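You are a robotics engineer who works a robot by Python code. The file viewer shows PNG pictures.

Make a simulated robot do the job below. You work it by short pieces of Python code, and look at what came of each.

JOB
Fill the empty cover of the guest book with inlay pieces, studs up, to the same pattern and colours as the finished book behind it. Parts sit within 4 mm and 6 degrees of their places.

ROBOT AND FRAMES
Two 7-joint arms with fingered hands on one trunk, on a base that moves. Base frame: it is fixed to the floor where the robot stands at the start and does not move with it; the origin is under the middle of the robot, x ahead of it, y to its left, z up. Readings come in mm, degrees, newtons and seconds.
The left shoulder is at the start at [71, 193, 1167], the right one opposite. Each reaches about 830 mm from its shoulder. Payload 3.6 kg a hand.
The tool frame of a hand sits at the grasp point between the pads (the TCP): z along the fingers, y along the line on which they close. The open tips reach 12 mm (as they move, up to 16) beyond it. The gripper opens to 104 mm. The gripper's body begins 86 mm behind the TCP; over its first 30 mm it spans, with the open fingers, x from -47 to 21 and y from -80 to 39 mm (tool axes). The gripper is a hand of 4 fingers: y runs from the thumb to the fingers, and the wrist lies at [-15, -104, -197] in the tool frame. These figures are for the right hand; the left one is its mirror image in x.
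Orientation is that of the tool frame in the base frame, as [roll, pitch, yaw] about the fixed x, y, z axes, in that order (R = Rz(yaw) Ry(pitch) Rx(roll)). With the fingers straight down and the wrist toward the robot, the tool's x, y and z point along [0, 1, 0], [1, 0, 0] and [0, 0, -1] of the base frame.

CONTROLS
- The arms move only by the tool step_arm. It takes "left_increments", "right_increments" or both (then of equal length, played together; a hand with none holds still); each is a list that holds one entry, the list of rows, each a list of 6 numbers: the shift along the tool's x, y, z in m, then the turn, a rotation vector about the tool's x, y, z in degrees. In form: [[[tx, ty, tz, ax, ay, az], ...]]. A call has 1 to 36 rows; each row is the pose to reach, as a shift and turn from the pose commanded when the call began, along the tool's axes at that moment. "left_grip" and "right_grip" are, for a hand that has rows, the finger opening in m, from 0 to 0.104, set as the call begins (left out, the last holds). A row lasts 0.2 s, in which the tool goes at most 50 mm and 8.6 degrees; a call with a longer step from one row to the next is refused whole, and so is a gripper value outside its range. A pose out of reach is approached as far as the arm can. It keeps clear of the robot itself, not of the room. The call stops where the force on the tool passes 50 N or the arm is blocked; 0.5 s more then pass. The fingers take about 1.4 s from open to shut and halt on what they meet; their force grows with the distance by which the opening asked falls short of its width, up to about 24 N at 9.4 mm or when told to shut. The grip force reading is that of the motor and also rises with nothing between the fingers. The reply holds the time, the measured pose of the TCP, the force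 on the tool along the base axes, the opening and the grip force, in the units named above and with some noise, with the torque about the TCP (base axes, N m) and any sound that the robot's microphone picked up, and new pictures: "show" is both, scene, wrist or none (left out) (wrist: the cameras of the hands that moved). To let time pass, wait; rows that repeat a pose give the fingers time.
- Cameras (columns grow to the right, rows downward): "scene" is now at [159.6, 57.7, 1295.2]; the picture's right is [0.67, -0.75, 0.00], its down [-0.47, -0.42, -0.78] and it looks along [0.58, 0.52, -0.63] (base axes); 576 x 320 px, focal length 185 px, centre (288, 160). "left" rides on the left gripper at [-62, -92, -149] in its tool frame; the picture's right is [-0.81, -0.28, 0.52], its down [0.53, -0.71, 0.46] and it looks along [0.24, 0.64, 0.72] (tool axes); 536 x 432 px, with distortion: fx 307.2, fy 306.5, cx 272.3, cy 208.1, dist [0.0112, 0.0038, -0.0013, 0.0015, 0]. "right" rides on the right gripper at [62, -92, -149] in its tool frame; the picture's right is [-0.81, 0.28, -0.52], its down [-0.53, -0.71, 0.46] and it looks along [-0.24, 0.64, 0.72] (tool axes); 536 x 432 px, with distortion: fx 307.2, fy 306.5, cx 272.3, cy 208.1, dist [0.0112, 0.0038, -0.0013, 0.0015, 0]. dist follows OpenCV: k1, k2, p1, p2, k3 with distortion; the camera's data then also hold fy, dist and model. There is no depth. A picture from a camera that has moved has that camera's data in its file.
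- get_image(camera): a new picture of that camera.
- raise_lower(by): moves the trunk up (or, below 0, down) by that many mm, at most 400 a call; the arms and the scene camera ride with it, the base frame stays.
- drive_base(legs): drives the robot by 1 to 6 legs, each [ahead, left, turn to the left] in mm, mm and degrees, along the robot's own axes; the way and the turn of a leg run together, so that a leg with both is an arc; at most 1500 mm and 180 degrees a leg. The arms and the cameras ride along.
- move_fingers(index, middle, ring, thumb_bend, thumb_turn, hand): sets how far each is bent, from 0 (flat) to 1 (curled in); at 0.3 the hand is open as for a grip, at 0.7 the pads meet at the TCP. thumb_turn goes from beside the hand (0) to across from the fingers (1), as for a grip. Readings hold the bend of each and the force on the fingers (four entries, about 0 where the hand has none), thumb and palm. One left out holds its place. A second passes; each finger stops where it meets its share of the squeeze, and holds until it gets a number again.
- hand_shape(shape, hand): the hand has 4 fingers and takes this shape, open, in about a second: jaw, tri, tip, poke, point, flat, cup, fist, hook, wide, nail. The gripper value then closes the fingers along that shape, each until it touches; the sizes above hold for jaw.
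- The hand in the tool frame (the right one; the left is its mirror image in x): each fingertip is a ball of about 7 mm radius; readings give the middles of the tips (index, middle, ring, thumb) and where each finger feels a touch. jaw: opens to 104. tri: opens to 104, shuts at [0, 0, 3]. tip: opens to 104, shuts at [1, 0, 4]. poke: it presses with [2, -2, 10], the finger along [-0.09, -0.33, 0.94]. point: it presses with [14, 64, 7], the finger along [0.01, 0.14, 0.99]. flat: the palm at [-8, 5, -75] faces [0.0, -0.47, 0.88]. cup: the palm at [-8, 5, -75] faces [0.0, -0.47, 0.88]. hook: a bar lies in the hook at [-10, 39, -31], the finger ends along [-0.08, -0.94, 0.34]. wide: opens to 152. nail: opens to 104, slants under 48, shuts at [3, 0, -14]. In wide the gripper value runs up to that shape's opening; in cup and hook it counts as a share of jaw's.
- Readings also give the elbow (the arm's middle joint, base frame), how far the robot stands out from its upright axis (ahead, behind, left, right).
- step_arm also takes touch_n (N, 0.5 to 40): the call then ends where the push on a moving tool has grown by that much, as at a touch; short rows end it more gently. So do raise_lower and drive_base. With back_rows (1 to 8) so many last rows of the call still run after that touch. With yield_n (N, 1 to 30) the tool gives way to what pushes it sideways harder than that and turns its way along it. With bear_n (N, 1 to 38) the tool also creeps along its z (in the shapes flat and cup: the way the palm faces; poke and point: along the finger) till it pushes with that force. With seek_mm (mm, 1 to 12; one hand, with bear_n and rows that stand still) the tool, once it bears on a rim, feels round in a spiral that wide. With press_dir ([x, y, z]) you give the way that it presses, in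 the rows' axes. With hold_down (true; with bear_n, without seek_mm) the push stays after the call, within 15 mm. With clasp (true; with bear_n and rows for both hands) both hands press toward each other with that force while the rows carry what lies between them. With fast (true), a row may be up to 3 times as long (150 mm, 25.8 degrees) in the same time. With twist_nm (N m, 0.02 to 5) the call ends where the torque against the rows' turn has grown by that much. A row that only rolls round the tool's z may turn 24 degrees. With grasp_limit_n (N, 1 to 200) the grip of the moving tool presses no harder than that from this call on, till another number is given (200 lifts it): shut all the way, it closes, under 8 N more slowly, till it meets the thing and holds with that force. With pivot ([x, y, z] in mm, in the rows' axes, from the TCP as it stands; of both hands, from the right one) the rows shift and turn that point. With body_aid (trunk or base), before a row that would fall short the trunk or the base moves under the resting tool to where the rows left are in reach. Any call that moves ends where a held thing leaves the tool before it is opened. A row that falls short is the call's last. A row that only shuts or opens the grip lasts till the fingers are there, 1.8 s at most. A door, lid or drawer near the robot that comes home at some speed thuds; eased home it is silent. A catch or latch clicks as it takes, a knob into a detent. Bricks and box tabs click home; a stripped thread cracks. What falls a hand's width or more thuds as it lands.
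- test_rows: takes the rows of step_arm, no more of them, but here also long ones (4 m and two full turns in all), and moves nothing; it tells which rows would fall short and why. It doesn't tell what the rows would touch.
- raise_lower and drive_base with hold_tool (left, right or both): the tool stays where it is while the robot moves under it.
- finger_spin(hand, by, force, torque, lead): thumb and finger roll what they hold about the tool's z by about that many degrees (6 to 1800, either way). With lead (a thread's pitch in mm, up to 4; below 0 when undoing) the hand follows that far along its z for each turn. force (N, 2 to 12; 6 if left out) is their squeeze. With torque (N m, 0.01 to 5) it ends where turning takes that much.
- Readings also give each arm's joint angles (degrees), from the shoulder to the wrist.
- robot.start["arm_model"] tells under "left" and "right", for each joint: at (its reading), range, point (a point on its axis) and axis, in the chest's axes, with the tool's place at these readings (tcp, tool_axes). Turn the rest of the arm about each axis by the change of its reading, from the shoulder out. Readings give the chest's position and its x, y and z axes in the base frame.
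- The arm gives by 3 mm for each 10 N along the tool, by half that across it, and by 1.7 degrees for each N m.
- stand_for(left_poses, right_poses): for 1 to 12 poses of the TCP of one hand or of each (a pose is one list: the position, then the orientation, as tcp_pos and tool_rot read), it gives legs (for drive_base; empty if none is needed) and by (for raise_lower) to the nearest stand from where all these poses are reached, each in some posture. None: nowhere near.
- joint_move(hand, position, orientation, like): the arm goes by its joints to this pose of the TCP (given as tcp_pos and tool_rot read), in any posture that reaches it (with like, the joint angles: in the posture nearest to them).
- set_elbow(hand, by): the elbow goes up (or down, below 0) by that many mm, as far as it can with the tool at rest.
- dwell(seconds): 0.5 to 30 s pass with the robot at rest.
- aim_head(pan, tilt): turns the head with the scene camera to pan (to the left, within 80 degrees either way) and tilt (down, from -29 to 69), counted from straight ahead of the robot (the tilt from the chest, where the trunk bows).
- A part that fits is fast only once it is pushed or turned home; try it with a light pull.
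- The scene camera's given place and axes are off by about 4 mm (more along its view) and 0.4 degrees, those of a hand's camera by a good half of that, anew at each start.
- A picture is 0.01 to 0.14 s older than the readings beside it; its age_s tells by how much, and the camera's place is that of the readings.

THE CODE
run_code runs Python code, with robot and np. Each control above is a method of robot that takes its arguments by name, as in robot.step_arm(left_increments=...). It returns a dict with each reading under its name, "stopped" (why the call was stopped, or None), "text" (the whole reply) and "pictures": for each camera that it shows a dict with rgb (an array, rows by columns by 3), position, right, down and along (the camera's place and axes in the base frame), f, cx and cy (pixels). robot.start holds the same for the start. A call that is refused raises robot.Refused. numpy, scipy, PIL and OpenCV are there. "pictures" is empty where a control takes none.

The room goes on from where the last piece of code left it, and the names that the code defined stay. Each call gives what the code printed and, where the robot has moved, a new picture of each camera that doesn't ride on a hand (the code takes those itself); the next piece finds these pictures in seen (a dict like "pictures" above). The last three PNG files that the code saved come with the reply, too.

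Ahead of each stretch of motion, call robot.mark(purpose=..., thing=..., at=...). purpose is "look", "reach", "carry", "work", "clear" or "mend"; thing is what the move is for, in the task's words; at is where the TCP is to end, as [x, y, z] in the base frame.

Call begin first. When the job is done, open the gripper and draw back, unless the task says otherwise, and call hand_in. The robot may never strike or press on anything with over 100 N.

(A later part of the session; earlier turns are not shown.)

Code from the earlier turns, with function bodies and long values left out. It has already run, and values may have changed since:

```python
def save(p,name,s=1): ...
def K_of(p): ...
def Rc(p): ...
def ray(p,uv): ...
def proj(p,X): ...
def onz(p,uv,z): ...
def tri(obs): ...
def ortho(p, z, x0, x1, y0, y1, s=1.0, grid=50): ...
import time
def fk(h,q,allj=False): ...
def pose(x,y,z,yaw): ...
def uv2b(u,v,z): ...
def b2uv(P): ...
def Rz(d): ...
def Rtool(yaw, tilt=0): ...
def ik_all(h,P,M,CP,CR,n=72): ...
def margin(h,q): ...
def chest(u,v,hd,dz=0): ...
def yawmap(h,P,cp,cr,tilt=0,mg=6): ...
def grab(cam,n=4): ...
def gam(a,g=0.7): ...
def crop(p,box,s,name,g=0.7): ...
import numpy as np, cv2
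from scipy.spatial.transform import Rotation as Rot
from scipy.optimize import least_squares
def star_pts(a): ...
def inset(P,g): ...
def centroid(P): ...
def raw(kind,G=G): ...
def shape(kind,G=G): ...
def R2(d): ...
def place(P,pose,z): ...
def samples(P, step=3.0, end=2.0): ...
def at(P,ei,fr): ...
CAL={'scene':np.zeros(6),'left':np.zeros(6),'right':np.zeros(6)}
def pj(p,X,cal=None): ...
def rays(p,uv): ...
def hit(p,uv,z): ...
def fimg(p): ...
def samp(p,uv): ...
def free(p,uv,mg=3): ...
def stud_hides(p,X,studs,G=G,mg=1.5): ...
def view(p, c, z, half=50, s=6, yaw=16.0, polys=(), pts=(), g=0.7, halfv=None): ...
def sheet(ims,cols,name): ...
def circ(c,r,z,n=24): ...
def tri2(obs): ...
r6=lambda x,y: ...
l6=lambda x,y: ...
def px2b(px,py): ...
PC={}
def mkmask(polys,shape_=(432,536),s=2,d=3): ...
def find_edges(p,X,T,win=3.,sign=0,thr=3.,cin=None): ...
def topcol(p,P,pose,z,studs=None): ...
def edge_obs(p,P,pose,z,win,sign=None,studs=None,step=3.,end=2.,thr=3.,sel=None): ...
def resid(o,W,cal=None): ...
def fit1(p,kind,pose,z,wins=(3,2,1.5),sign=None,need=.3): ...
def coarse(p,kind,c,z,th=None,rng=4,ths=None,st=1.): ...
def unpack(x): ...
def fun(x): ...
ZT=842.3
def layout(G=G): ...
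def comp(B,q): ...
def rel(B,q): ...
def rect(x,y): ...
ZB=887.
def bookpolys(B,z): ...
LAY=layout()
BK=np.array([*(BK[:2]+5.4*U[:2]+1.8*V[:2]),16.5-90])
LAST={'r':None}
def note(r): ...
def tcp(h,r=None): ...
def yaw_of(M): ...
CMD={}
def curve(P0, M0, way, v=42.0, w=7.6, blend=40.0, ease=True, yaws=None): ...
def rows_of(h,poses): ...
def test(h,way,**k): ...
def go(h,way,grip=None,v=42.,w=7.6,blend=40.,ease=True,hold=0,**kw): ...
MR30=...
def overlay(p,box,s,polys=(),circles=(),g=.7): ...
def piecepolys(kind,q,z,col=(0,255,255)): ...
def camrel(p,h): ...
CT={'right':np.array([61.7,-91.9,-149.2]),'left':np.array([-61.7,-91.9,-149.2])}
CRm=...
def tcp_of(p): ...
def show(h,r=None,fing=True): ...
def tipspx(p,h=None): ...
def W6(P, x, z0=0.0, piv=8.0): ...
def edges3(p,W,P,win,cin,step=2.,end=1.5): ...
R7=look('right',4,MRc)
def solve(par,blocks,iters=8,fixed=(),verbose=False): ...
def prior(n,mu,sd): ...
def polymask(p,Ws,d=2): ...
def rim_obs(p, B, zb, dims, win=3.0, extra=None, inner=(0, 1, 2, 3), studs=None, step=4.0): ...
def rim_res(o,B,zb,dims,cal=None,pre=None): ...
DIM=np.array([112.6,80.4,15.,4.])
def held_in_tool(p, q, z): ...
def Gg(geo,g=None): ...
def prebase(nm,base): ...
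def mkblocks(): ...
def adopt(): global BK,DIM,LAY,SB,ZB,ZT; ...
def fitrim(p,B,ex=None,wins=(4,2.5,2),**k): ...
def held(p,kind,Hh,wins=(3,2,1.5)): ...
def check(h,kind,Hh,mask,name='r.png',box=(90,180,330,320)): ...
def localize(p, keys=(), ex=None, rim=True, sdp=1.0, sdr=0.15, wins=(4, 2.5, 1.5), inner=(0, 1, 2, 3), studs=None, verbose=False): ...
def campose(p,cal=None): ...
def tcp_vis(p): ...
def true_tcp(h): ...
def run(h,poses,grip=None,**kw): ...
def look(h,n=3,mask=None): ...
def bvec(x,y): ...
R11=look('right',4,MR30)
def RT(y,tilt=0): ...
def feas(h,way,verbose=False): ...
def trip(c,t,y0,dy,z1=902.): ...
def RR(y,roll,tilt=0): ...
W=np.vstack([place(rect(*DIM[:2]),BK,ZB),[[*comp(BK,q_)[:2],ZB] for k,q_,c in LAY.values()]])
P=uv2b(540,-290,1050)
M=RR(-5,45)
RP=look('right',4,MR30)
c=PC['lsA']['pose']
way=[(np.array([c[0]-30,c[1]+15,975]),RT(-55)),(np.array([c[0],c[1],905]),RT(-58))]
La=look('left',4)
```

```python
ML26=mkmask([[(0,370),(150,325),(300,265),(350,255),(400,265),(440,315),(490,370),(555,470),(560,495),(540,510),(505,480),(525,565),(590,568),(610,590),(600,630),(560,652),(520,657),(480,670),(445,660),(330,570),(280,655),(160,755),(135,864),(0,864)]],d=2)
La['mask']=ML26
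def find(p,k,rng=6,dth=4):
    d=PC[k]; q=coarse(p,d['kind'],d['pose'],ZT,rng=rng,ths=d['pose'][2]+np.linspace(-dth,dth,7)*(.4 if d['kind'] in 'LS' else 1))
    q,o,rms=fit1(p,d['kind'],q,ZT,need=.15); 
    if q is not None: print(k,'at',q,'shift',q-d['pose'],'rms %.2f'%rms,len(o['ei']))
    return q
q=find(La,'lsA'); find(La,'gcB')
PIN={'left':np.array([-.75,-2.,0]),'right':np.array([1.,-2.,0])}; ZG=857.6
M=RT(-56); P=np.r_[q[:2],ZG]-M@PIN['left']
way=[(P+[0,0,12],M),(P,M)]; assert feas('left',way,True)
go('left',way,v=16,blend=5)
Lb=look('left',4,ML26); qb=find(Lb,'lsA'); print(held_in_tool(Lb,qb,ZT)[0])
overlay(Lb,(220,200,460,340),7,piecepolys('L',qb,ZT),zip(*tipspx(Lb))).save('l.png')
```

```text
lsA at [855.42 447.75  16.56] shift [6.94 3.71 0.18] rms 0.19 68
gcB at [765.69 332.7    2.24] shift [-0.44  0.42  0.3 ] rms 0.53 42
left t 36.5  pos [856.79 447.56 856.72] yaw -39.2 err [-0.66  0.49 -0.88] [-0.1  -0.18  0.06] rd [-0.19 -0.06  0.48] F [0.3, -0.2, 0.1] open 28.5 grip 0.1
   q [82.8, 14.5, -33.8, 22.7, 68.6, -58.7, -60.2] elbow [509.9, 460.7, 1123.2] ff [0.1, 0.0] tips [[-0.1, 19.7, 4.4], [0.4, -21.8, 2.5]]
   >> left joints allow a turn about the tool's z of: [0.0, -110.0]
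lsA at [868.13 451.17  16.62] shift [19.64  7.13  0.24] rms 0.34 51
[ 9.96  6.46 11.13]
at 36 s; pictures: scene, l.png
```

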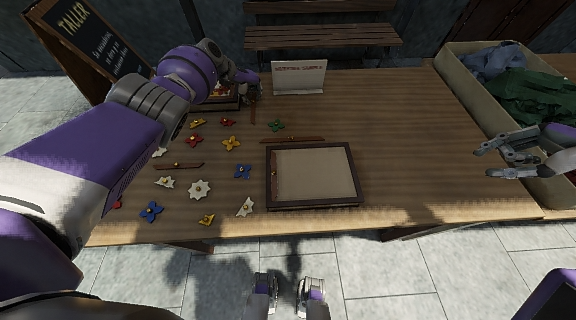

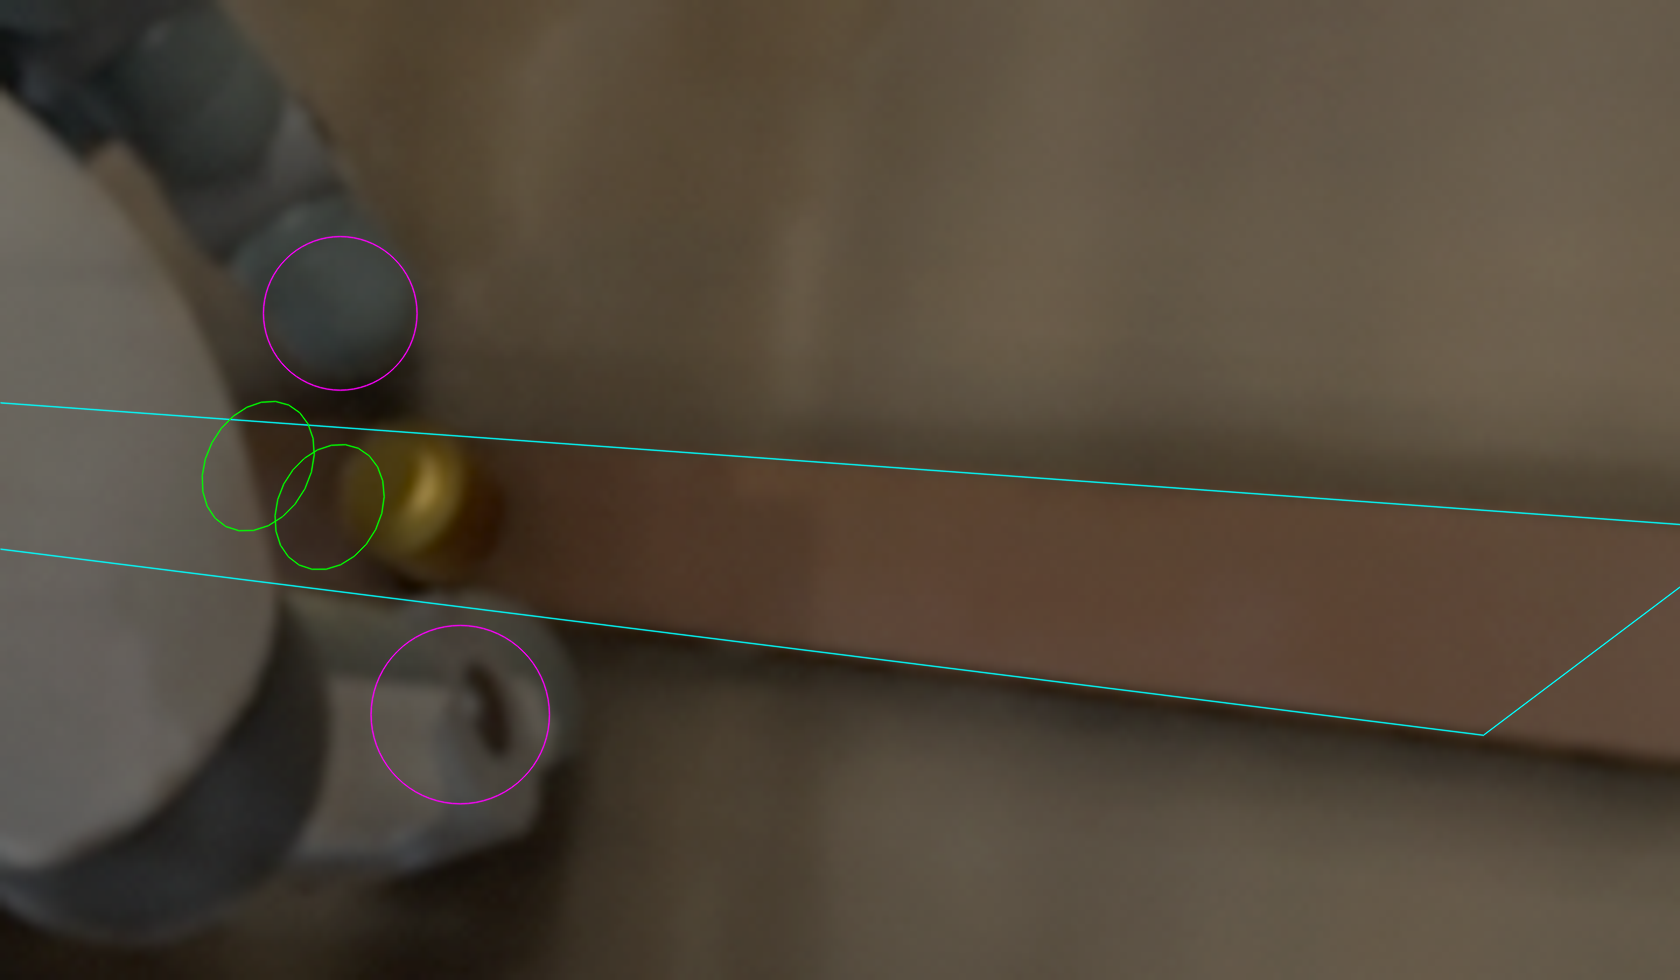

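```python
def fit1(p,kind,pose,z,wins=(3,2,1.5),sign=None,need=.3):
    P=shape(kind); pose=np.array(pose,float); p0=pose.copy()
    for win in wins:
        o=edge_obs(p,P,pose,z,win,sign,[(*pose[:2],z)],step=2. if kind in 'q' else 2.5,end=1.5)
        if len(o['ei'])<need*o['tot']: return None,None,None
        s=least_squares(lambda x:np.r_[resid(o,place(P,x,z)),(x-p0)*[.08,.08,.03]],pose,loss='soft_l1',f_scale=.4); pose=s.x
    return pose,o,np.sqrt(np.mean(s.fun[:-3]**2))
PC['lsA']['pose']=q.copy(); print(fit1(La,'L',q,ZT)[0])
qb=find(Lb,'lsA',rng=3); print(held_in_tool(Lb,qb,ZT)[0])
sheet([overlay(Lb,(240,220,520,340),6,piecepolys('L',qb,ZT),zip(*tipspx(Lb))),overlay(La,(240,240,520,360),6,piecepolys('L',q,ZT),zip(*tipspx(La)))],1,'l.png')
```

```text
[855.44 447.75  16.56]
lsA at [854.06 446.94  16.61] shift [-1.36 -0.81  0.04] rms 0.29 72
[-2.21 -1.76 11.1 ]
at 36 s; pictures: l.png
```

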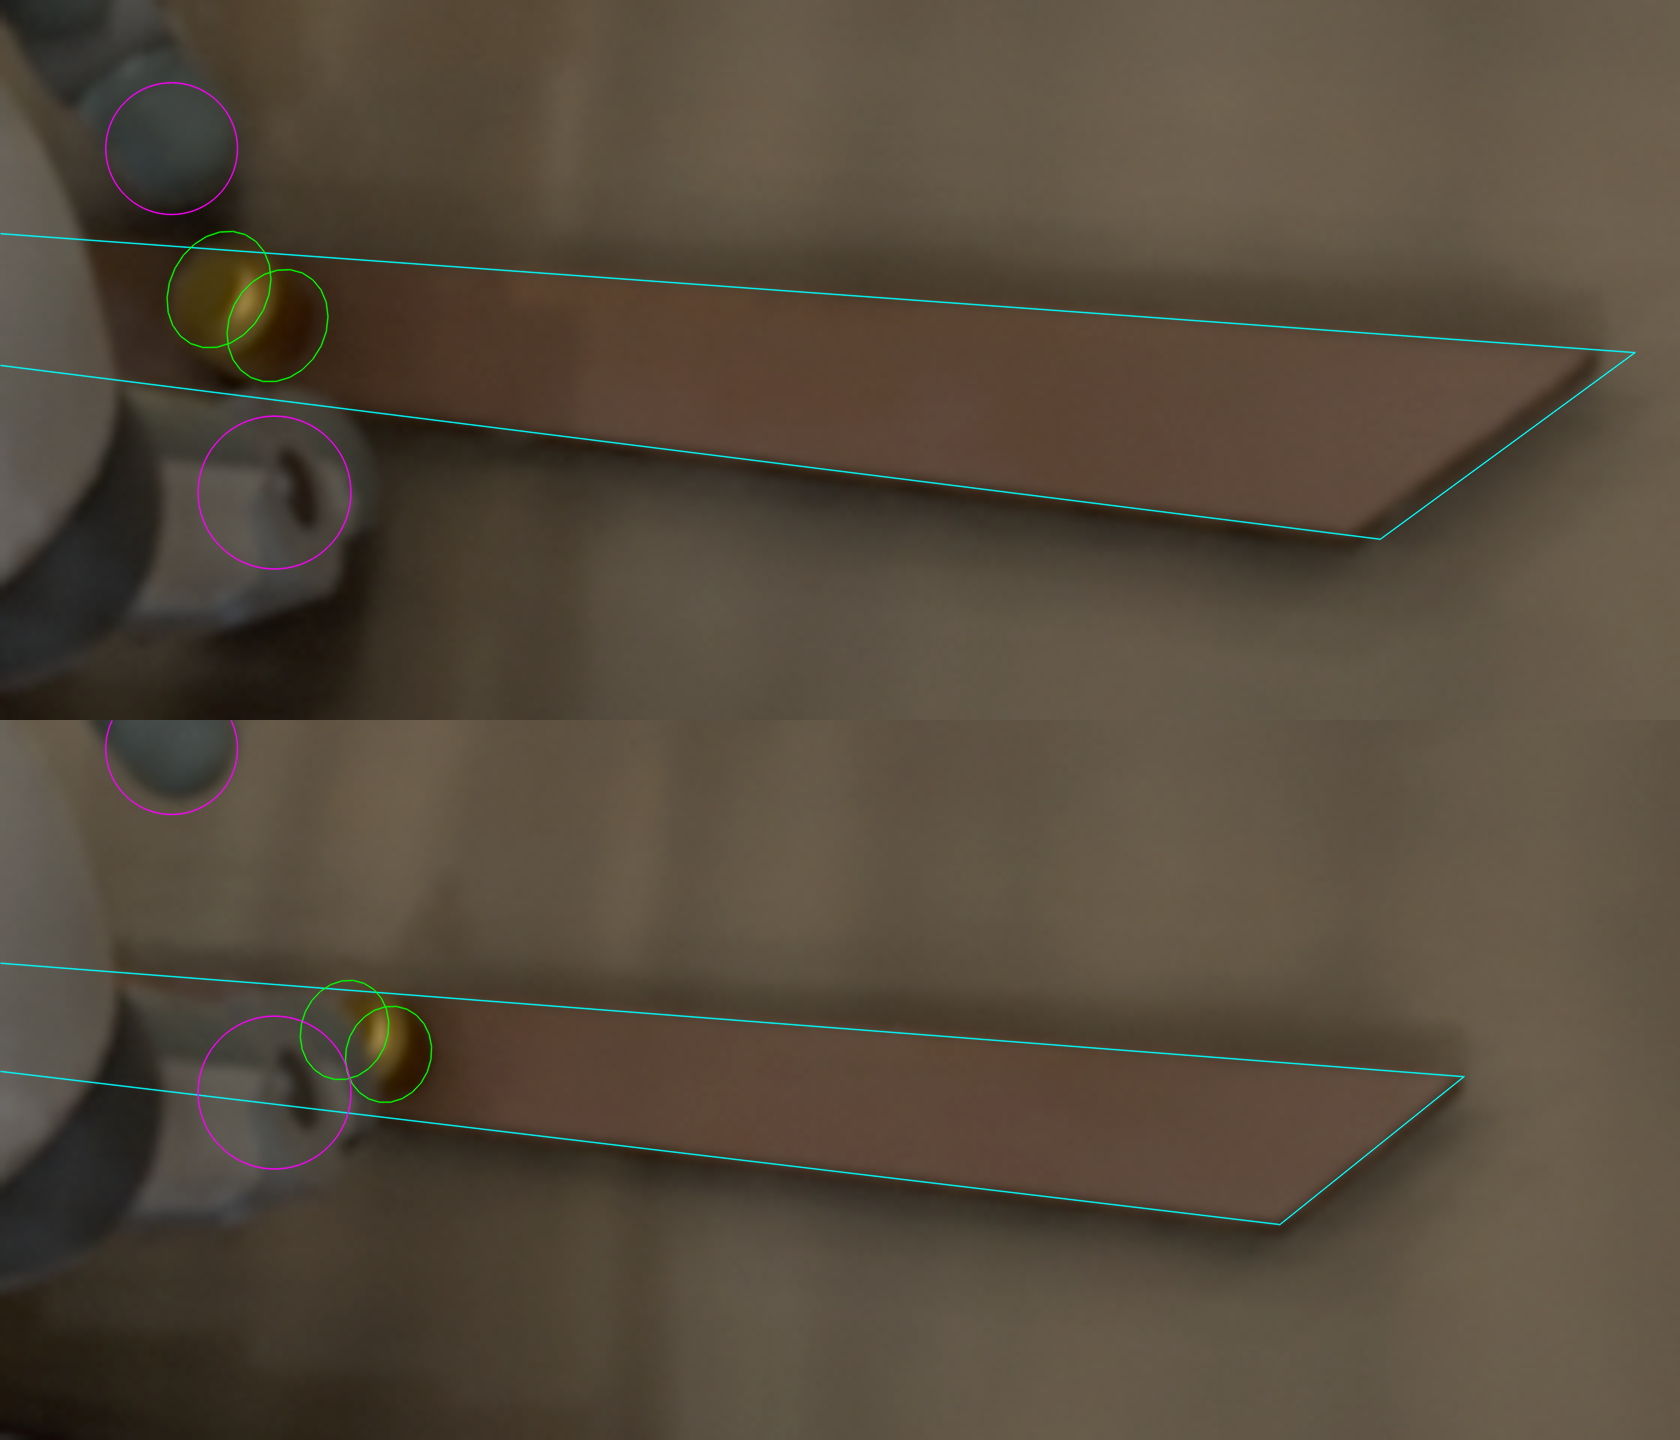

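```python
def coarse(p,kind,c,z,th=None,rng=4,ths=None,st=1.):
    P=shape(kind); ei,fr=samples(P,2.,1.); Xi=at(inset(P,1.2),ei,fr); Xo=at(inset(P,-1.2),ei,fr)
    wt=np.where(ei%2==1,4.,1.) if kind in 'LS' else np.ones(len(ei))
    per={'s':45,'c':90}.get(kind,360); best=(-1e9,None)
    if ths is None: ths=np.arange(0,per,3.) if th is None else th+np.arange(-4,4.1,1)
    dd=np.array([(i,j) for i in np.arange(-rng,rng+.1,st) for j in np.arange(-rng,rng+.1,st)]); d3=np.c_[dd,np.zeros(len(dd))][:,None]
    for t in ths:
        A=place(Xi,(*c[:2],t),z)[None]+d3;B=place(Xo,(*c[:2],t),z)[None]+d3
        ua=pj(p,A.reshape(-1,3));ub=pj(p,B.reshape(-1,3)); ok=(free(p,ua)&free(p,ub)).reshape(len(dd),-1)[...,None]
        a=samp(p,ua).reshape(len(dd),-1,3);b=samp(p,ub).reshape(len(dd),-1,3)
        nn=np.maximum(ok.sum(1,keepdims=True),1); ci=(a*ok).sum(1,keepdims=True)/nn
        w=ok[...,0]*wt
        sc=((np.minimum(np.linalg.norm(b-ci,axis=2),60)-np.minimum(np.linalg.norm(a-ci,axis=2),60))*w).sum(1)/np.maximum(w.sum(1),wt.sum()*.3); k=sc.argmax()
        if sc[k]>best[0]: best=(sc[k],np.array([*(np.array(c[:2])+dd[k]),t]))
    return best[1]
qb=find(Lb,'lsA',rng=4); print(held_in_tool(Lb,qb,ZT)[0])
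if abs(held_in_tool(Lb,qb,ZT)[0][0]-PIN['left'][0])<1.5:
    run('left',[CMD['left']],grip=0,grasp_limit_n=6)
    Lc=look('left',4); print(LAST['r'].get('left_touch')); save(Lc,'r.png',2)
    overlay(Lc,(240,220,520,340),6,piecepolys('L',qb,ZT),zip(*tipspx(Lc))).save('l.png')
```

```text
lsA at [855.72 447.45  16.61] shift [ 0.3  -0.31  0.05] rms 0.28 75
[-0.77 -0.79 11.1 ]
left t 38.0  pos [857.78 447.52 857.11] yaw -39.2 err [ 0.5   0.33 -0.27] [-0.08 -0.14  0.04] rd [0.32 0.08 0.39] F [-0.1, -0.1, 0.1] open 7.9 grip 5.6
   q [82.8, 14.5, -33.8, 22.8, 68.6, -58.7, -60.1] elbow [512.3, 462.2, 1124.0] ff [3.7, 3.4] tips [[-1.5, 10.7, 4.1], [-0.7, -12.4, 2.6]]
   >> left joints allow a turn about the tool's z of: [0.0, -110.0]
[[-0.5, 5.5, 4.1], None, None, [0.1, -5.5, 2.8]]
at 38 s; pictures: scene, r.png, l.png
```

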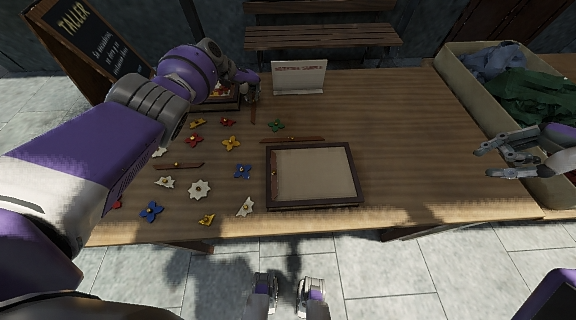

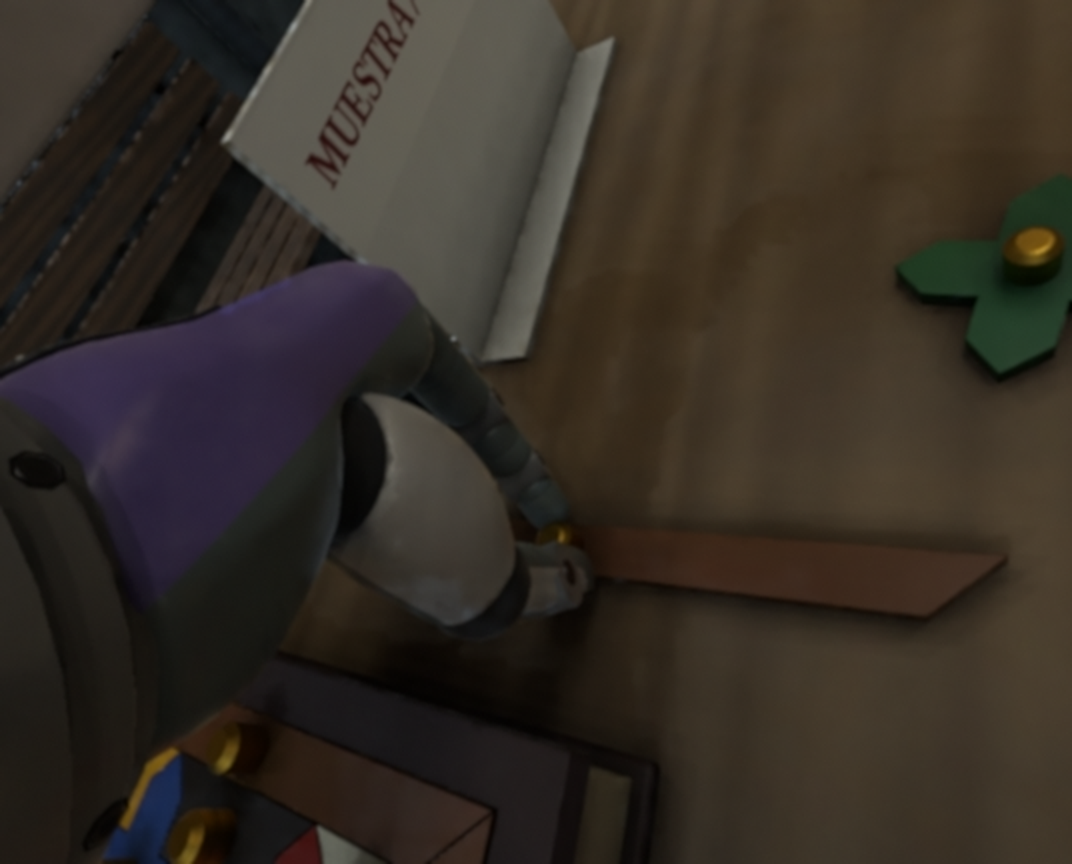

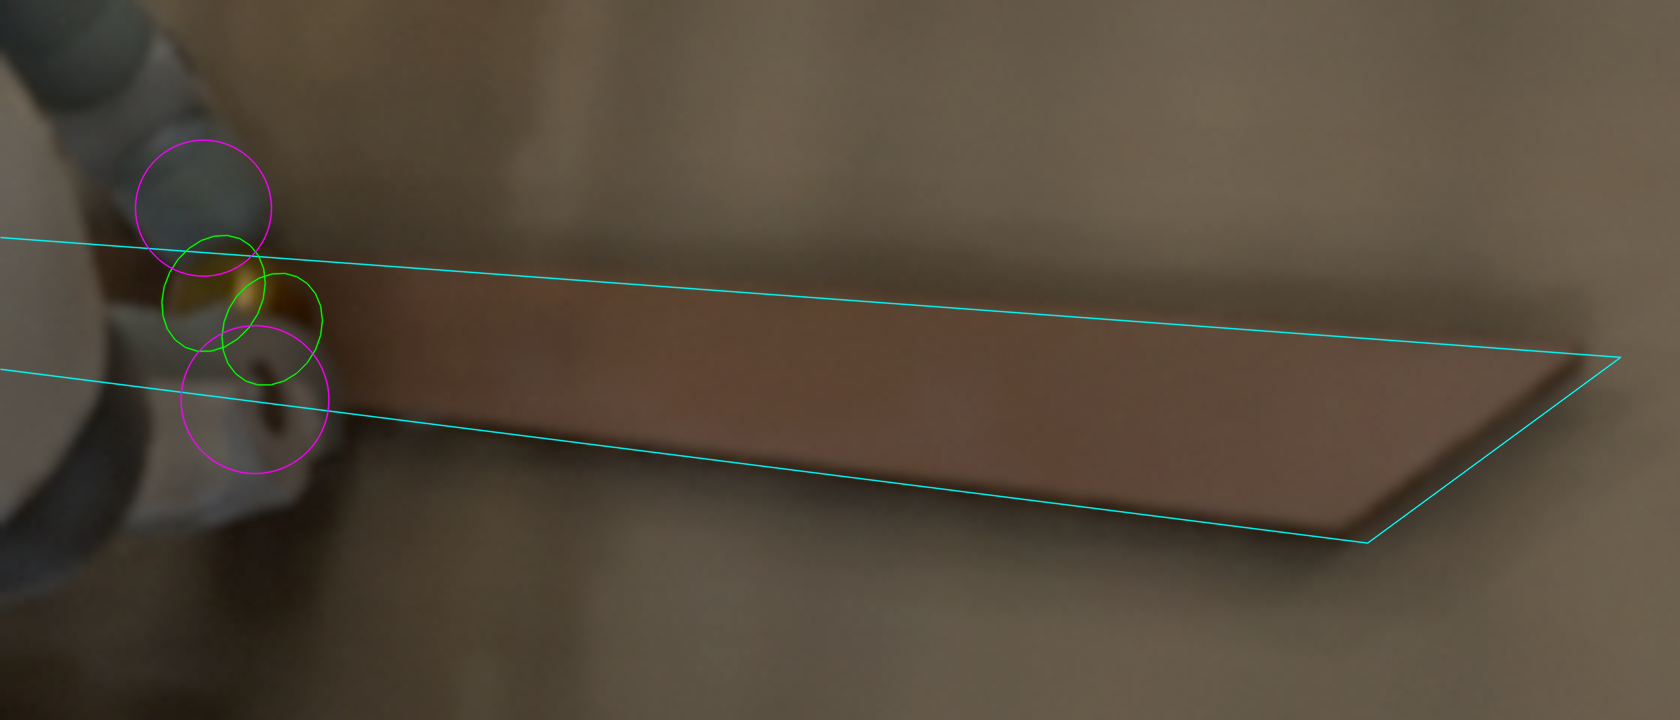

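```python
MLc=mkmask([[(0,370),(150,325),(300,265),(350,255),(400,265),(440,315),(490,380),(560,480),(572,510),(578,535),(596,570),(590,600),(575,615),(520,622),(500,640),(470,645),(440,630),(335,560),(280,655),(160,755),(135,864),(0,864)]],d=2)
Lc['mask']=MLc
qc=fit1(Lc,'L',qb+[1.5,.6,0],ZT)[0]; Hh=held_in_tool(Lc,qc,ZT); print(qc,Hh[0])
def tool_for(Hh,q,z):
    # hand pose (level kept as now) that puts the held piece at pose q with its top at z
    M=Rz(q[2])@Hh[1].T; return np.array([q[0],q[1],z])-M@Hh[0],M
def level(M): return Rtool(yaw_of(M))
t=comp(BK,LAY['stripF'][1]); Pt,Mt=tool_for(Hh,t,ZB+12); Mt=level(Mt); print(Pt,yaw_of(Mt)-16.7)
P0,M0=CMD['left']; y0=yaw_of(M0);y1=yaw_of(Mt)
robot.mark(purpose='carry',thing='long border strip',at=(Pt-[0,0,12]).tolist())
way=[(P0+[-3,0,60],M0),(np.r_[P0[:2]*.75+Pt[:2]*.25,948],Rtool(y0+.15*(y1-y0))),(np.r_[P0[:2]*.03+Pt[:2]*.97,940],Mt),(Pt,Mt)]
test('left',way,v=36,w=7)
go('left',way,v=36,w=7)
Ld=look('left',4,MLc); save(Ld,'r.png',2)
sheet([overlay(p,(240,220,520,340),6) for p in (Lc,Ld)],1,'l.png')
RP2=look('right',4,MR30); crop(RP2,(0,170,240,380),5,'s.png')
```

```text
[857.5  447.38  16.63] [-0.29 -0.17 11.5 ]
[657.77 202.09 912.25] 34.189134961083795
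test 17 every row is in reach
left fingertips at the last pose, as now bent (base frame): [[666.0, 211.0, 909.0], [649.0, 205.0, 962.0], [634.0, 213.0, 969.0], [651.0, 193.0, 910.0]]
left t 42.0  pos [658.84 203.47 913.74] yaw 50.8 err [1.07 1.38 1.5 ] [ 0.08  0.02 -0.13] rd [-0.74 -0.47  0.76] F [-0.2, 0.6, -0.4] open 8.5 grip 5.9
   q [90.8, 7.6, -94.2, 99.6, 42.6, -112.9, 131.1] elbow [532.5, 415.4, 1139.8] ff [6.0, 6.1] tips [[-1.7, 9.6, 3.9], [-0.7, -12.4, 2.6]]
   >> left joints allow a turn about the tool's z of: [110.0, -50.0]
at 42 s; pictures: scene, r.png, l.png, s.png
```

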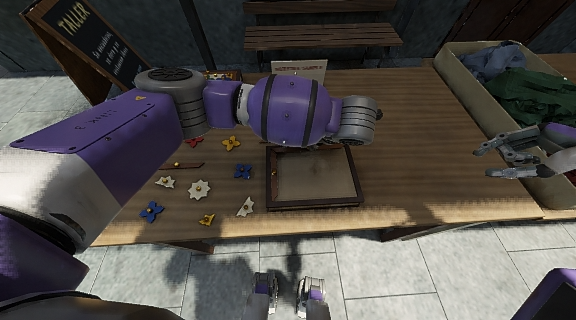

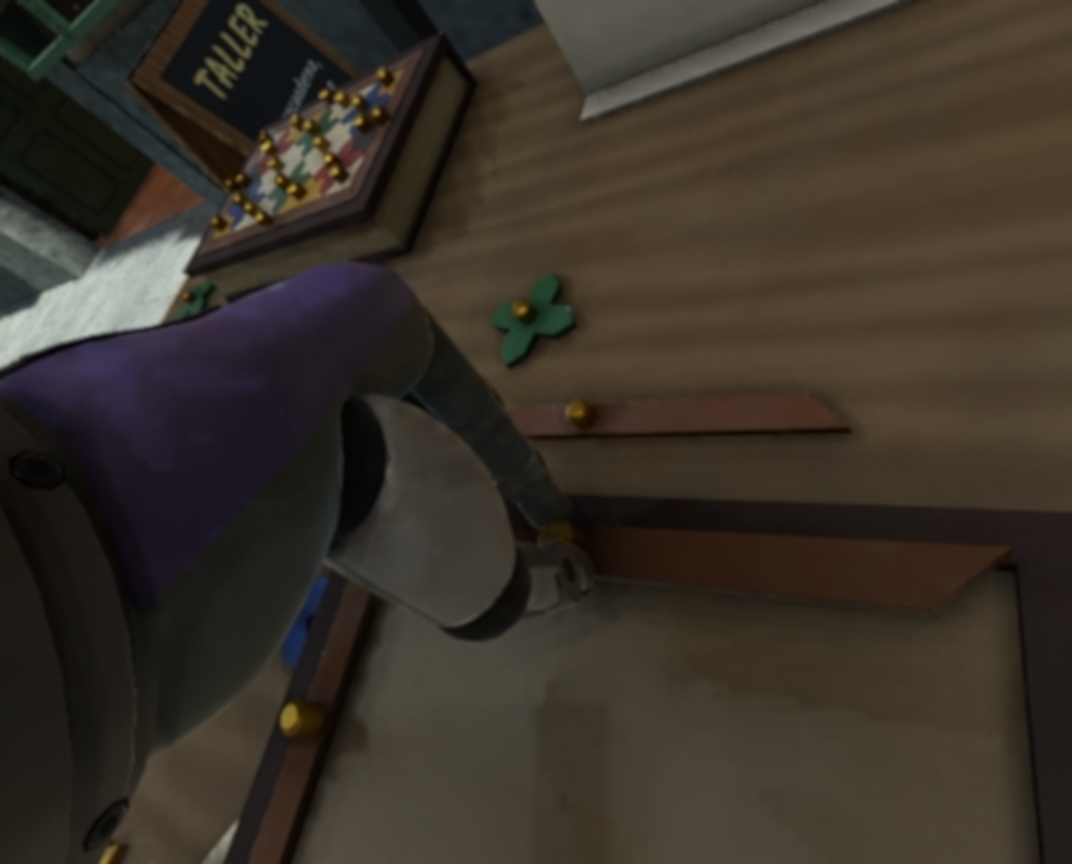

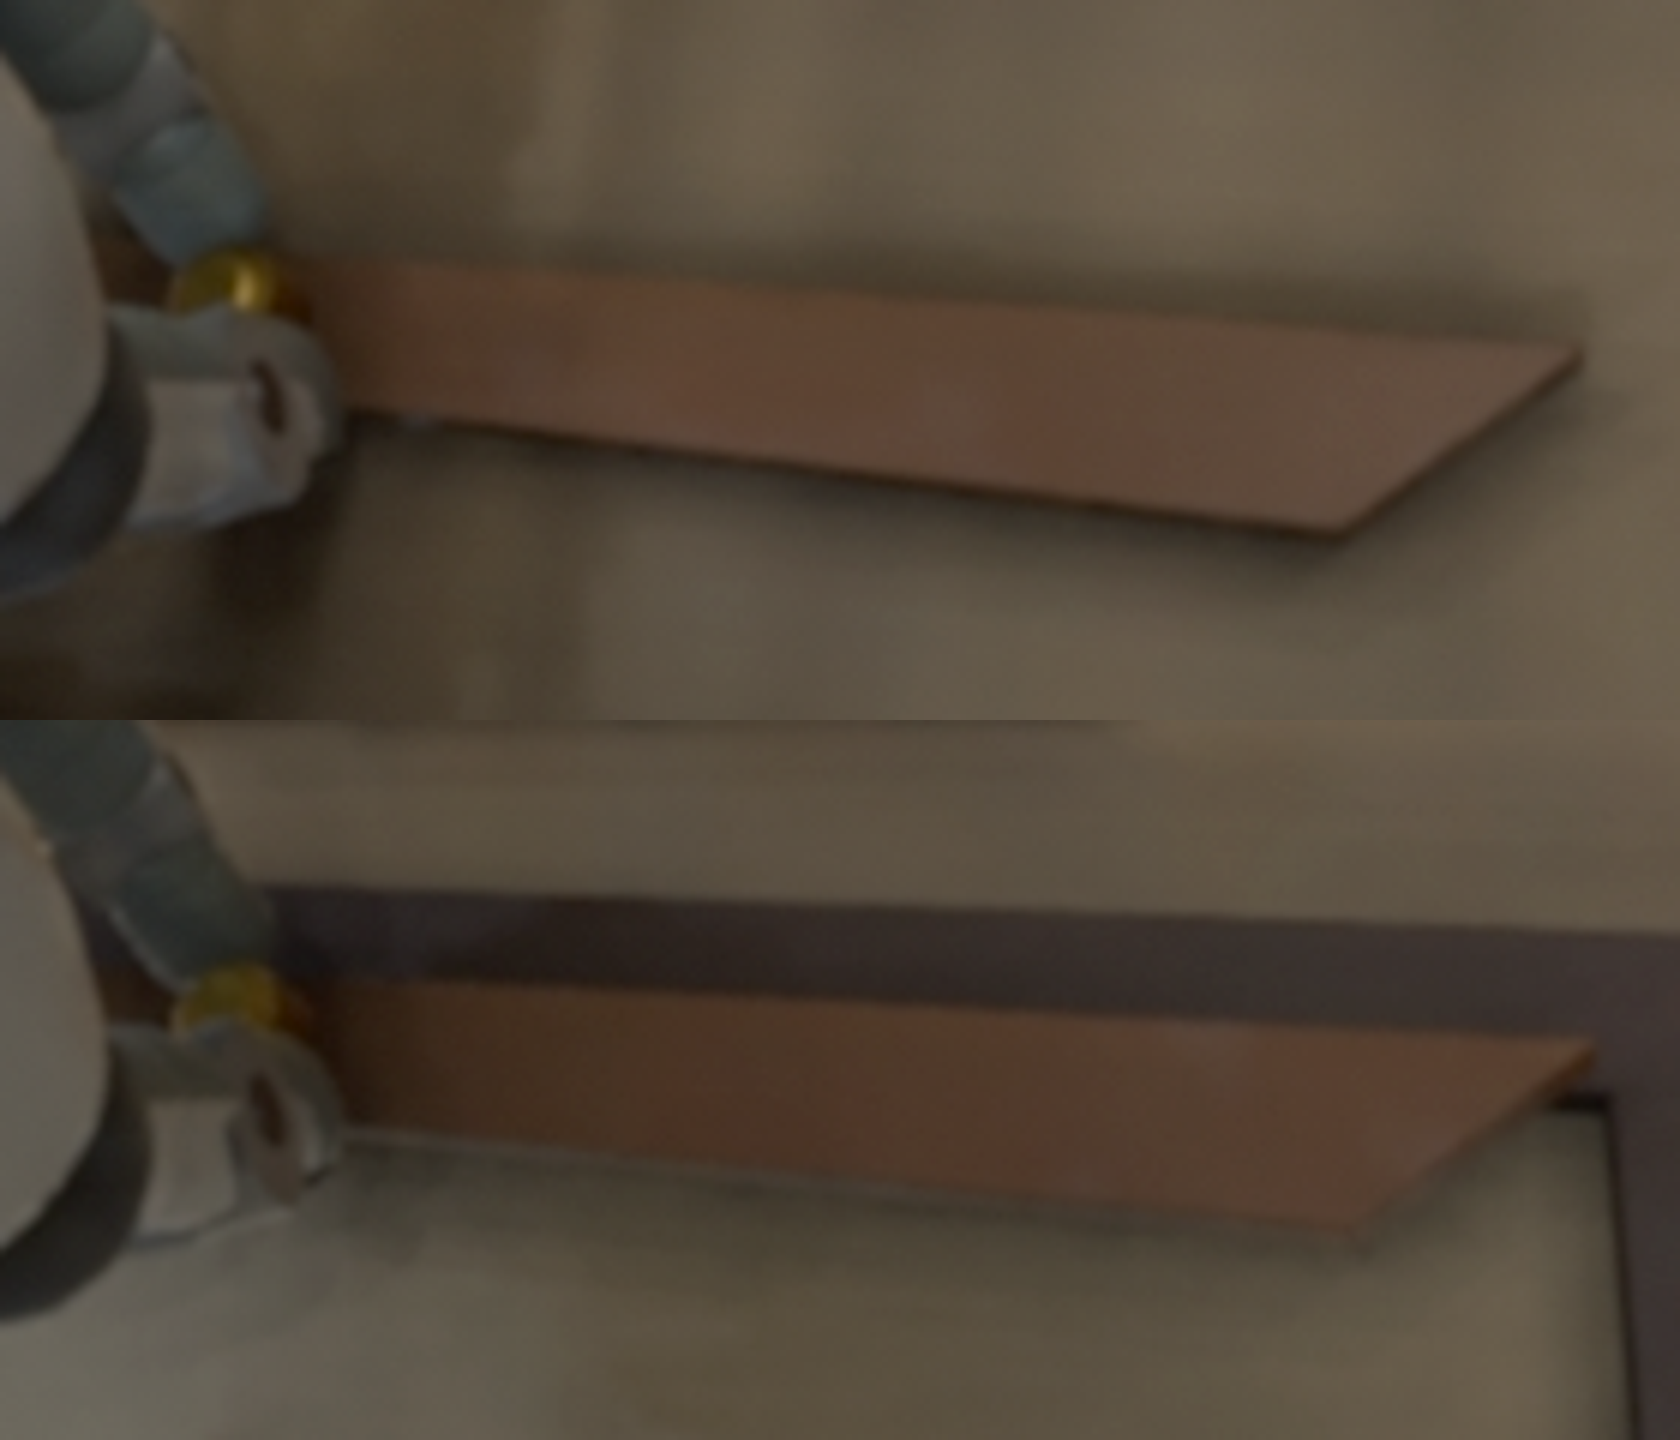

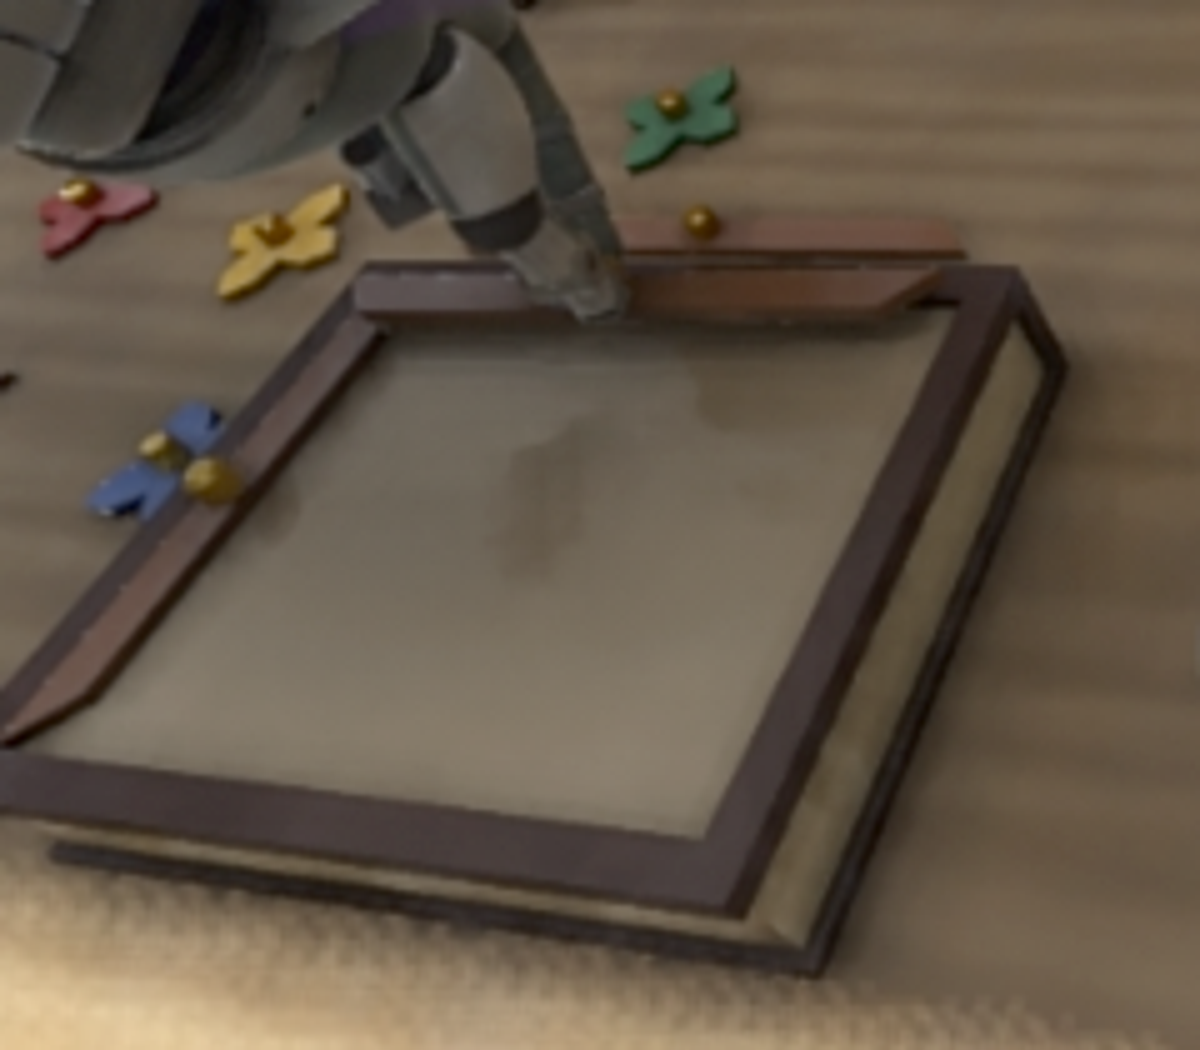

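```python
lib7=r'''
HAND=[((-1,10,4),9),((-2,19,-8),10),((-3,28,-20),11),((-4,37,-33),12),((-5,45,-48),13),((-3,42,-70),18),((-1,-12,3),10),((0,-19,-6),12),((0,-26,-16),14),((-2,-31,-32),18),((-3,-35,-50),21),((0,-35,-75),24),
 ((9,-3,-50),13),((25,-7,-57),13),((10,18,-38),14),((27,15,-44),14),((12,38,-55),16),((30,32,-62),16),((10,5,-95),42),((12,-30,-125),50),((15,-65,-160),55),((15,-104,-197),65),((-62,-92,-149),32),((-30,-85,-160),25)]
def handmask(p,P,M,h='left',grow=1.):
    m=np.zeros(p['rgb'].shape[:2],'u1'); R,o=campose(p)
    for c,r in HAND:
        c=np.array(c,float)*([1,1,1] if h=='left' else [-1,1,1]); X=P+M@c; d=X-o; n=d/np.linalg.norm(d)
        if d@R[:,2]<r+20: continue
        a=np.cross(n,[0,0,1.]);a/=np.linalg.norm(a);b=np.cross(n,a);t=np.linspace(0,2*np.pi,20)
        cv2.fillPoly(m,[np.round(pj(p,X+(r+grow)*(np.cos(t)[:,None]*a+np.sin(t)[:,None]*b))).astype(np.int32)],1)
    return m>0
def cut(o,m):
    if m is None or len(o['ei'])==0: return o
    i=np.clip(np.round(o['uv']).astype(int),0,[m.shape[1]-1,m.shape[0]-1]); k=~m[i[:,1],i[:,0]]
    for f in ('ei','fr','uv','n','g','low'):
        if f in o: o[f]=o[f][k]
    return o
def placed(): return [k for k,d in PC.items() if 'slot' in d]
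def studs_all(skip=None): return [(*d['pose'][:2],d.get('z',ZT)) for k,d in PC.items() if k!=skip and not d.get('held')]
def ref_blocks(p,name,win,ex,skip=(),loose=True):
    c=p['cam']; bl=[]; slots={PC[k]['slot'] for k in placed()}
    inner=[i for i,n in enumerate(('stripN','stripR','stripF','stripL')) if n not in slots]
    st=[(*PC[k]['pose'][:2],PC[k]['z']) for k in placed()]
    pm=polymask(p,[place(shape(PC[k]['kind']),PC[k]['pose'],PC[k]['z']) for k in placed()],2) if placed() else None
    for o in rim_obs(p,BK,ZB,DIM,win,ex,inner=inner,studs=st):
        if o['which']=='in': cut(o,pm)
        bl.append((lambda d,o=o:rim_res(o,BK,ZB,DIM,CAL[c]+d)/.6,[name],True))
    for k,d_ in PC.items():
        if k in skip or d_.get('held'): continue
        if 'slot' not in d_ and (not loose or d_['kind'] in 'LS' or not d_.get('ok',True) or np.linalg.norm(d_['pose'][:2]-BK[:2])>330): continue
        z=d_.get('z',ZT); P=shape(d_['kind']); W=place(P,d_['pose'],z)
        if free(p,pj(p,W)).mean()<(.2 if 'slot' in d_ else .9): continue
        if 'slot' not in d_:
            R,oo=campose(p); Y=W+(oo-W)*((ZB-z)/(oo[2]-z)); q=np.array([rel(BK,[*y[:2],0])[:2] for y in Y])
            if ((np.abs(q[:,0])<DIM[0]+DIM[2]+3)&(np.abs(q[:,1])<DIM[1]+DIM[2]+3)).any(): continue
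        o=cut(piece_obs(p,P,d_['pose'],z,win,st if 'slot' in d_ else [(*d_['pose'][:2],z)],ex),ex)
        if len(o['ei'])>5: bl.append((lambda d,o=o,W=W,s=(.8 if 'slot' in d_ else 1.2):resid(o,W,CAL[c]+d)/s,[name],True))
    return bl
def piece_obs(p,P,pose,z,win,studs,ex=None):
    m0=p.get('mask')
    if ex is not None: p['mask']=ex if m0 is None else (m0|ex)
    try: return edge_obs(p,P,pose,z,win,None,studs,step=2.5,end=1.5)
    finally: p['mask']=m0
def locate(p,ex=None,skip=(),wins=(4,2.5,1.5),sdp=1.,sdr=.15):
    p.setdefault('dcal',np.zeros(6))
    for win in wins:
        pr={'d':p['dcal']}; sd=solve(pr,ref_blocks(p,'d',win,ex,skip)+[prior('d',0,[sdp]*3+[sdr]*3)],4); p['dcal']=pr['d']
    return sd['d']
def tcp_d(p,d):
    R=p['_R']@Rot.from_rotvec(np.radians(d[3:])).as_matrix(); M=R@CRm[p['cam']].T
    return p['position']+p['_R']@d[:3]-M@CT[p['cam']],M
PIV=8.
def x_of(Hh,P,M):
    X=P+M@(Hh[0]+Hh[1]@[0,0,PIV]); R=M@Hh[1]; n=R[:,2]; ax=np.cross([0,0,1.],n); Rt=Rot.from_rotvec(ax).as_matrix(); R0=Rt.T@R
    return np.array([*X,np.degrees(np.arctan2(R0[1,0],R0[0,0])),*np.degrees(ax[:2])])
def H_of(x,P,M):
    R=Rot.from_rotvec([x[4],x[5],0],degrees=True).as_matrix()@Rz(x[3]); return M.T@(x[:3]-R@[0,0,PIV]-P),M.T@R
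def held_obs(p,kind,x,win,ex=None):
    P=shape(kind); W=W6(P,x); ei,fr=samples(P,2.,1.5)
    Xi=W6(at(inset(P,3.),ei,fr),x); st=[tuple(W6(np.zeros((1,2)),x)[0])]
    m0=p.get('mask')
    if ex is not None: p['mask']=ex if m0 is None else (m0|ex)
    uv=pj(p,Xi); ok=free(p,uv)&~stud_hides(p,Xi,st)
    o=dict(p=p,ei=ei[:0],fr=fr[:0],uv=uv[:0],n=uv[:0],g=fr[:0])
    if ok.sum()>=3:
        col=samp(p,uv); X=at(W,ei,fr); dist=np.linalg.norm(X[:,None]-Xi[ok][None],axis=2); w=np.exp(-.5*(dist/8)**2)+1e-9
        cin=(w@col[ok])/w.sum(1)[:,None]
        T=W[(ei+1)%len(W)]-W[ei]; T/=np.linalg.norm(T,axis=1)[:,None]
        u2,n,k,g=find_edges(p,X,T,win,0,2.,cin[:,None,:]); k&=~stud_hides(p,X,st)
        o=dict(p=p,ei=ei[k],fr=fr[k],uv=u2[k],n=n[k],g=g[k])
    p['mask']=m0; return o
def held6(p,kind,Hh,p2=None,wins=(5,3,2,1.5),sp=.4,sr=2.5,x0=None,loc=True):
    P=shape(kind); h=p['cam']; p.setdefault('dcal',np.zeros(6))
    def exm(pp,x): return polymask(pp,[W6(P,x),W6(P,x,-4.),W6(circ((0,0),7,12),x),W6(circ((0,0),7,6),x)],3)
    x=x_of(Hh,*tcp_d(p,p['dcal']))
    if loc:
        locate(p,polymask(p,[W6(P,x),W6(P,x,-4.)],7)); x=x_of(Hh,*tcp_d(p,p['dcal']))
    if p2 is not None:
        hm=handmask(p2,*tcp_d(p,p['dcal']),h); locate(p2,hm|polymask(p2,[W6(P,x),W6(P,x,-4.)],4),wins=(3,2,1.5))
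    if x0 is not None: x=x_of(x0,*tcp_d(p,p['dcal']))
    def inhand(x,d):
        Pt,Mt=tcp_d(p,d); H=H_of(x,Pt,Mt)
        return np.r_[(H[0]+H[1]@[0,0,PIV]-Hh[0]-Hh[1]@[0,0,PIV])/sp,Rot.from_matrix(H[1]@Hh[1].T).as_rotvec(degrees=True)/sr]
    for win in wins:
        pr={'x':x,'d':p['dcal']}; o=held_obs(p,kind,x,win)
        bl=[(lambda x,d:resid(o,W6(P,x),CAL[h]+d)/.6,['x','d'],True),(inhand,['x','d'],False),prior('d',0,[1,1,1,.15,.15,.15])]
        if loc: bl+=ref_blocks(p,'d',1.5,exm(p,x))
        o2=None
        if p2 is not None and win<=3:
            o2=held_obs(p2,kind,x,min(win,2),hm); bl.append((lambda x:resid(o2,W6(P,x))/.8,['x'],True))
        sd=solve(pr,bl,4); x=pr['x']; p['dcal']=pr['d']
    Pt,Mt=tcp_d(p,p['dcal']); Hn=H_of(x,Pt,Mt); c=W6(np.zeros((1,2)),x)[0]; tl=R2(-BK[2])@x[4:6]
    q=rel(BK,[c[0],c[1],x[3]])
    print('held rel',q,'dz %.2f'%(c[2]-ZB),'tilt(book xy)',tl,'sd',sd['x'],'n',len(o['ei']),o2 and len(o2['ei']),'rms %.2f'%np.sqrt(np.mean(resid(o,W6(P,x))**2)),'| slip',inhand(x,p['dcal'])*([sp]*3+[sr]*3),'dcal',p['dcal'][:3])
    return dict(x=x,H=Hn,P=Pt,M=Mt,q=q,c=c,o=o,o2=o2,W=W6(P,x),tilt=tl)
def refpolys(col=(255,255,0)): return [(place(rect(*DIM[:2]),BK,ZB),col),(place(rect(*(DIM[:2]+DIM[2])),BK,ZB),col)]+[(place(shape(PC[k]['kind']),PC[k]['pose'],PC[k]['z']),(255,128,0)) for k in placed()]
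'''
open('lib7.py','w').write(lib7); exec(lib7)
ZP=ZB-.9
# place of the first strip, again with the present calibration
R11['dcal']=np.zeros(6); PC['ssB']['held']=True; sl=PC['ssB'].pop('slot'); PC['lsA']['held']=True
Ws=place(shape('S'),comp(BK,LAY['stripL'][1]),ZB)
for p in (R11,RP): locate(p,polymask(p,[Ws,Ws-[0,0,4]],4)); print(p['dcal'])
pr={'q':comp(BK,LAY['stripL'][1]),'z':ZP}
for win in (2.5,1.5):
    os_=[piece_obs(p,shape('S'),pr['q'],float(np.ravel(pr['z'])[0]),win,[(*pr['q'][:2],ZP)]) for p in (R11,RP)]
    sd=solve(pr,[(lambda q,z,o=o:resid(o,place(shape('S'),q,z[0]))/.5,['q','z'],True) for o in os_])
print(rel(BK,pr['q']),pr['z']-ZB,sd)
PC['ssB'].update(pose=pr['q'],z=ZP,slot=sl,held=False)
t0=time.time(); hs=held6(Ld,'L',Hh,RP2); print(time.time()-t0,LAY['stripF'])
overlay(Ld,(130,220,536,400),4,[(hs['W'],(0,255,255))]+refpolys()).save('l.png'); overlay(RP2,(40,200,230,280),9,[(hs['W'],(0,255,255))]+refpolys()).save('r.png')
```

```text
[ 0.06 -1.12 -0.75 -0.   -0.02 -0.02]
[-0.22  0.59  0.21  0.05  0.05  0.09]
[-103.3    -0.21  -89.79] [1.21] {'q': array([0.15, 0.13, 0.1 ]), 'z': array([0.12])}
held rel [  -0.08   71.72 -179.13] dz 11.92 tilt(book xy) [-1.01 -0.73] sd [0.17 0.14 0.22 0.1  0.28 0.71] n 101 152 rms 0.41 | slip [-0.55 -0.16  1.18  1.07 -0.27 -0.97] dcal [ 0.69  1.14 -0.41]
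0.8796720504760742 ('L', (0, np.float64(71.72162070100147), 180), 'b')
at 42 s; pictures: l.png, r.png
```

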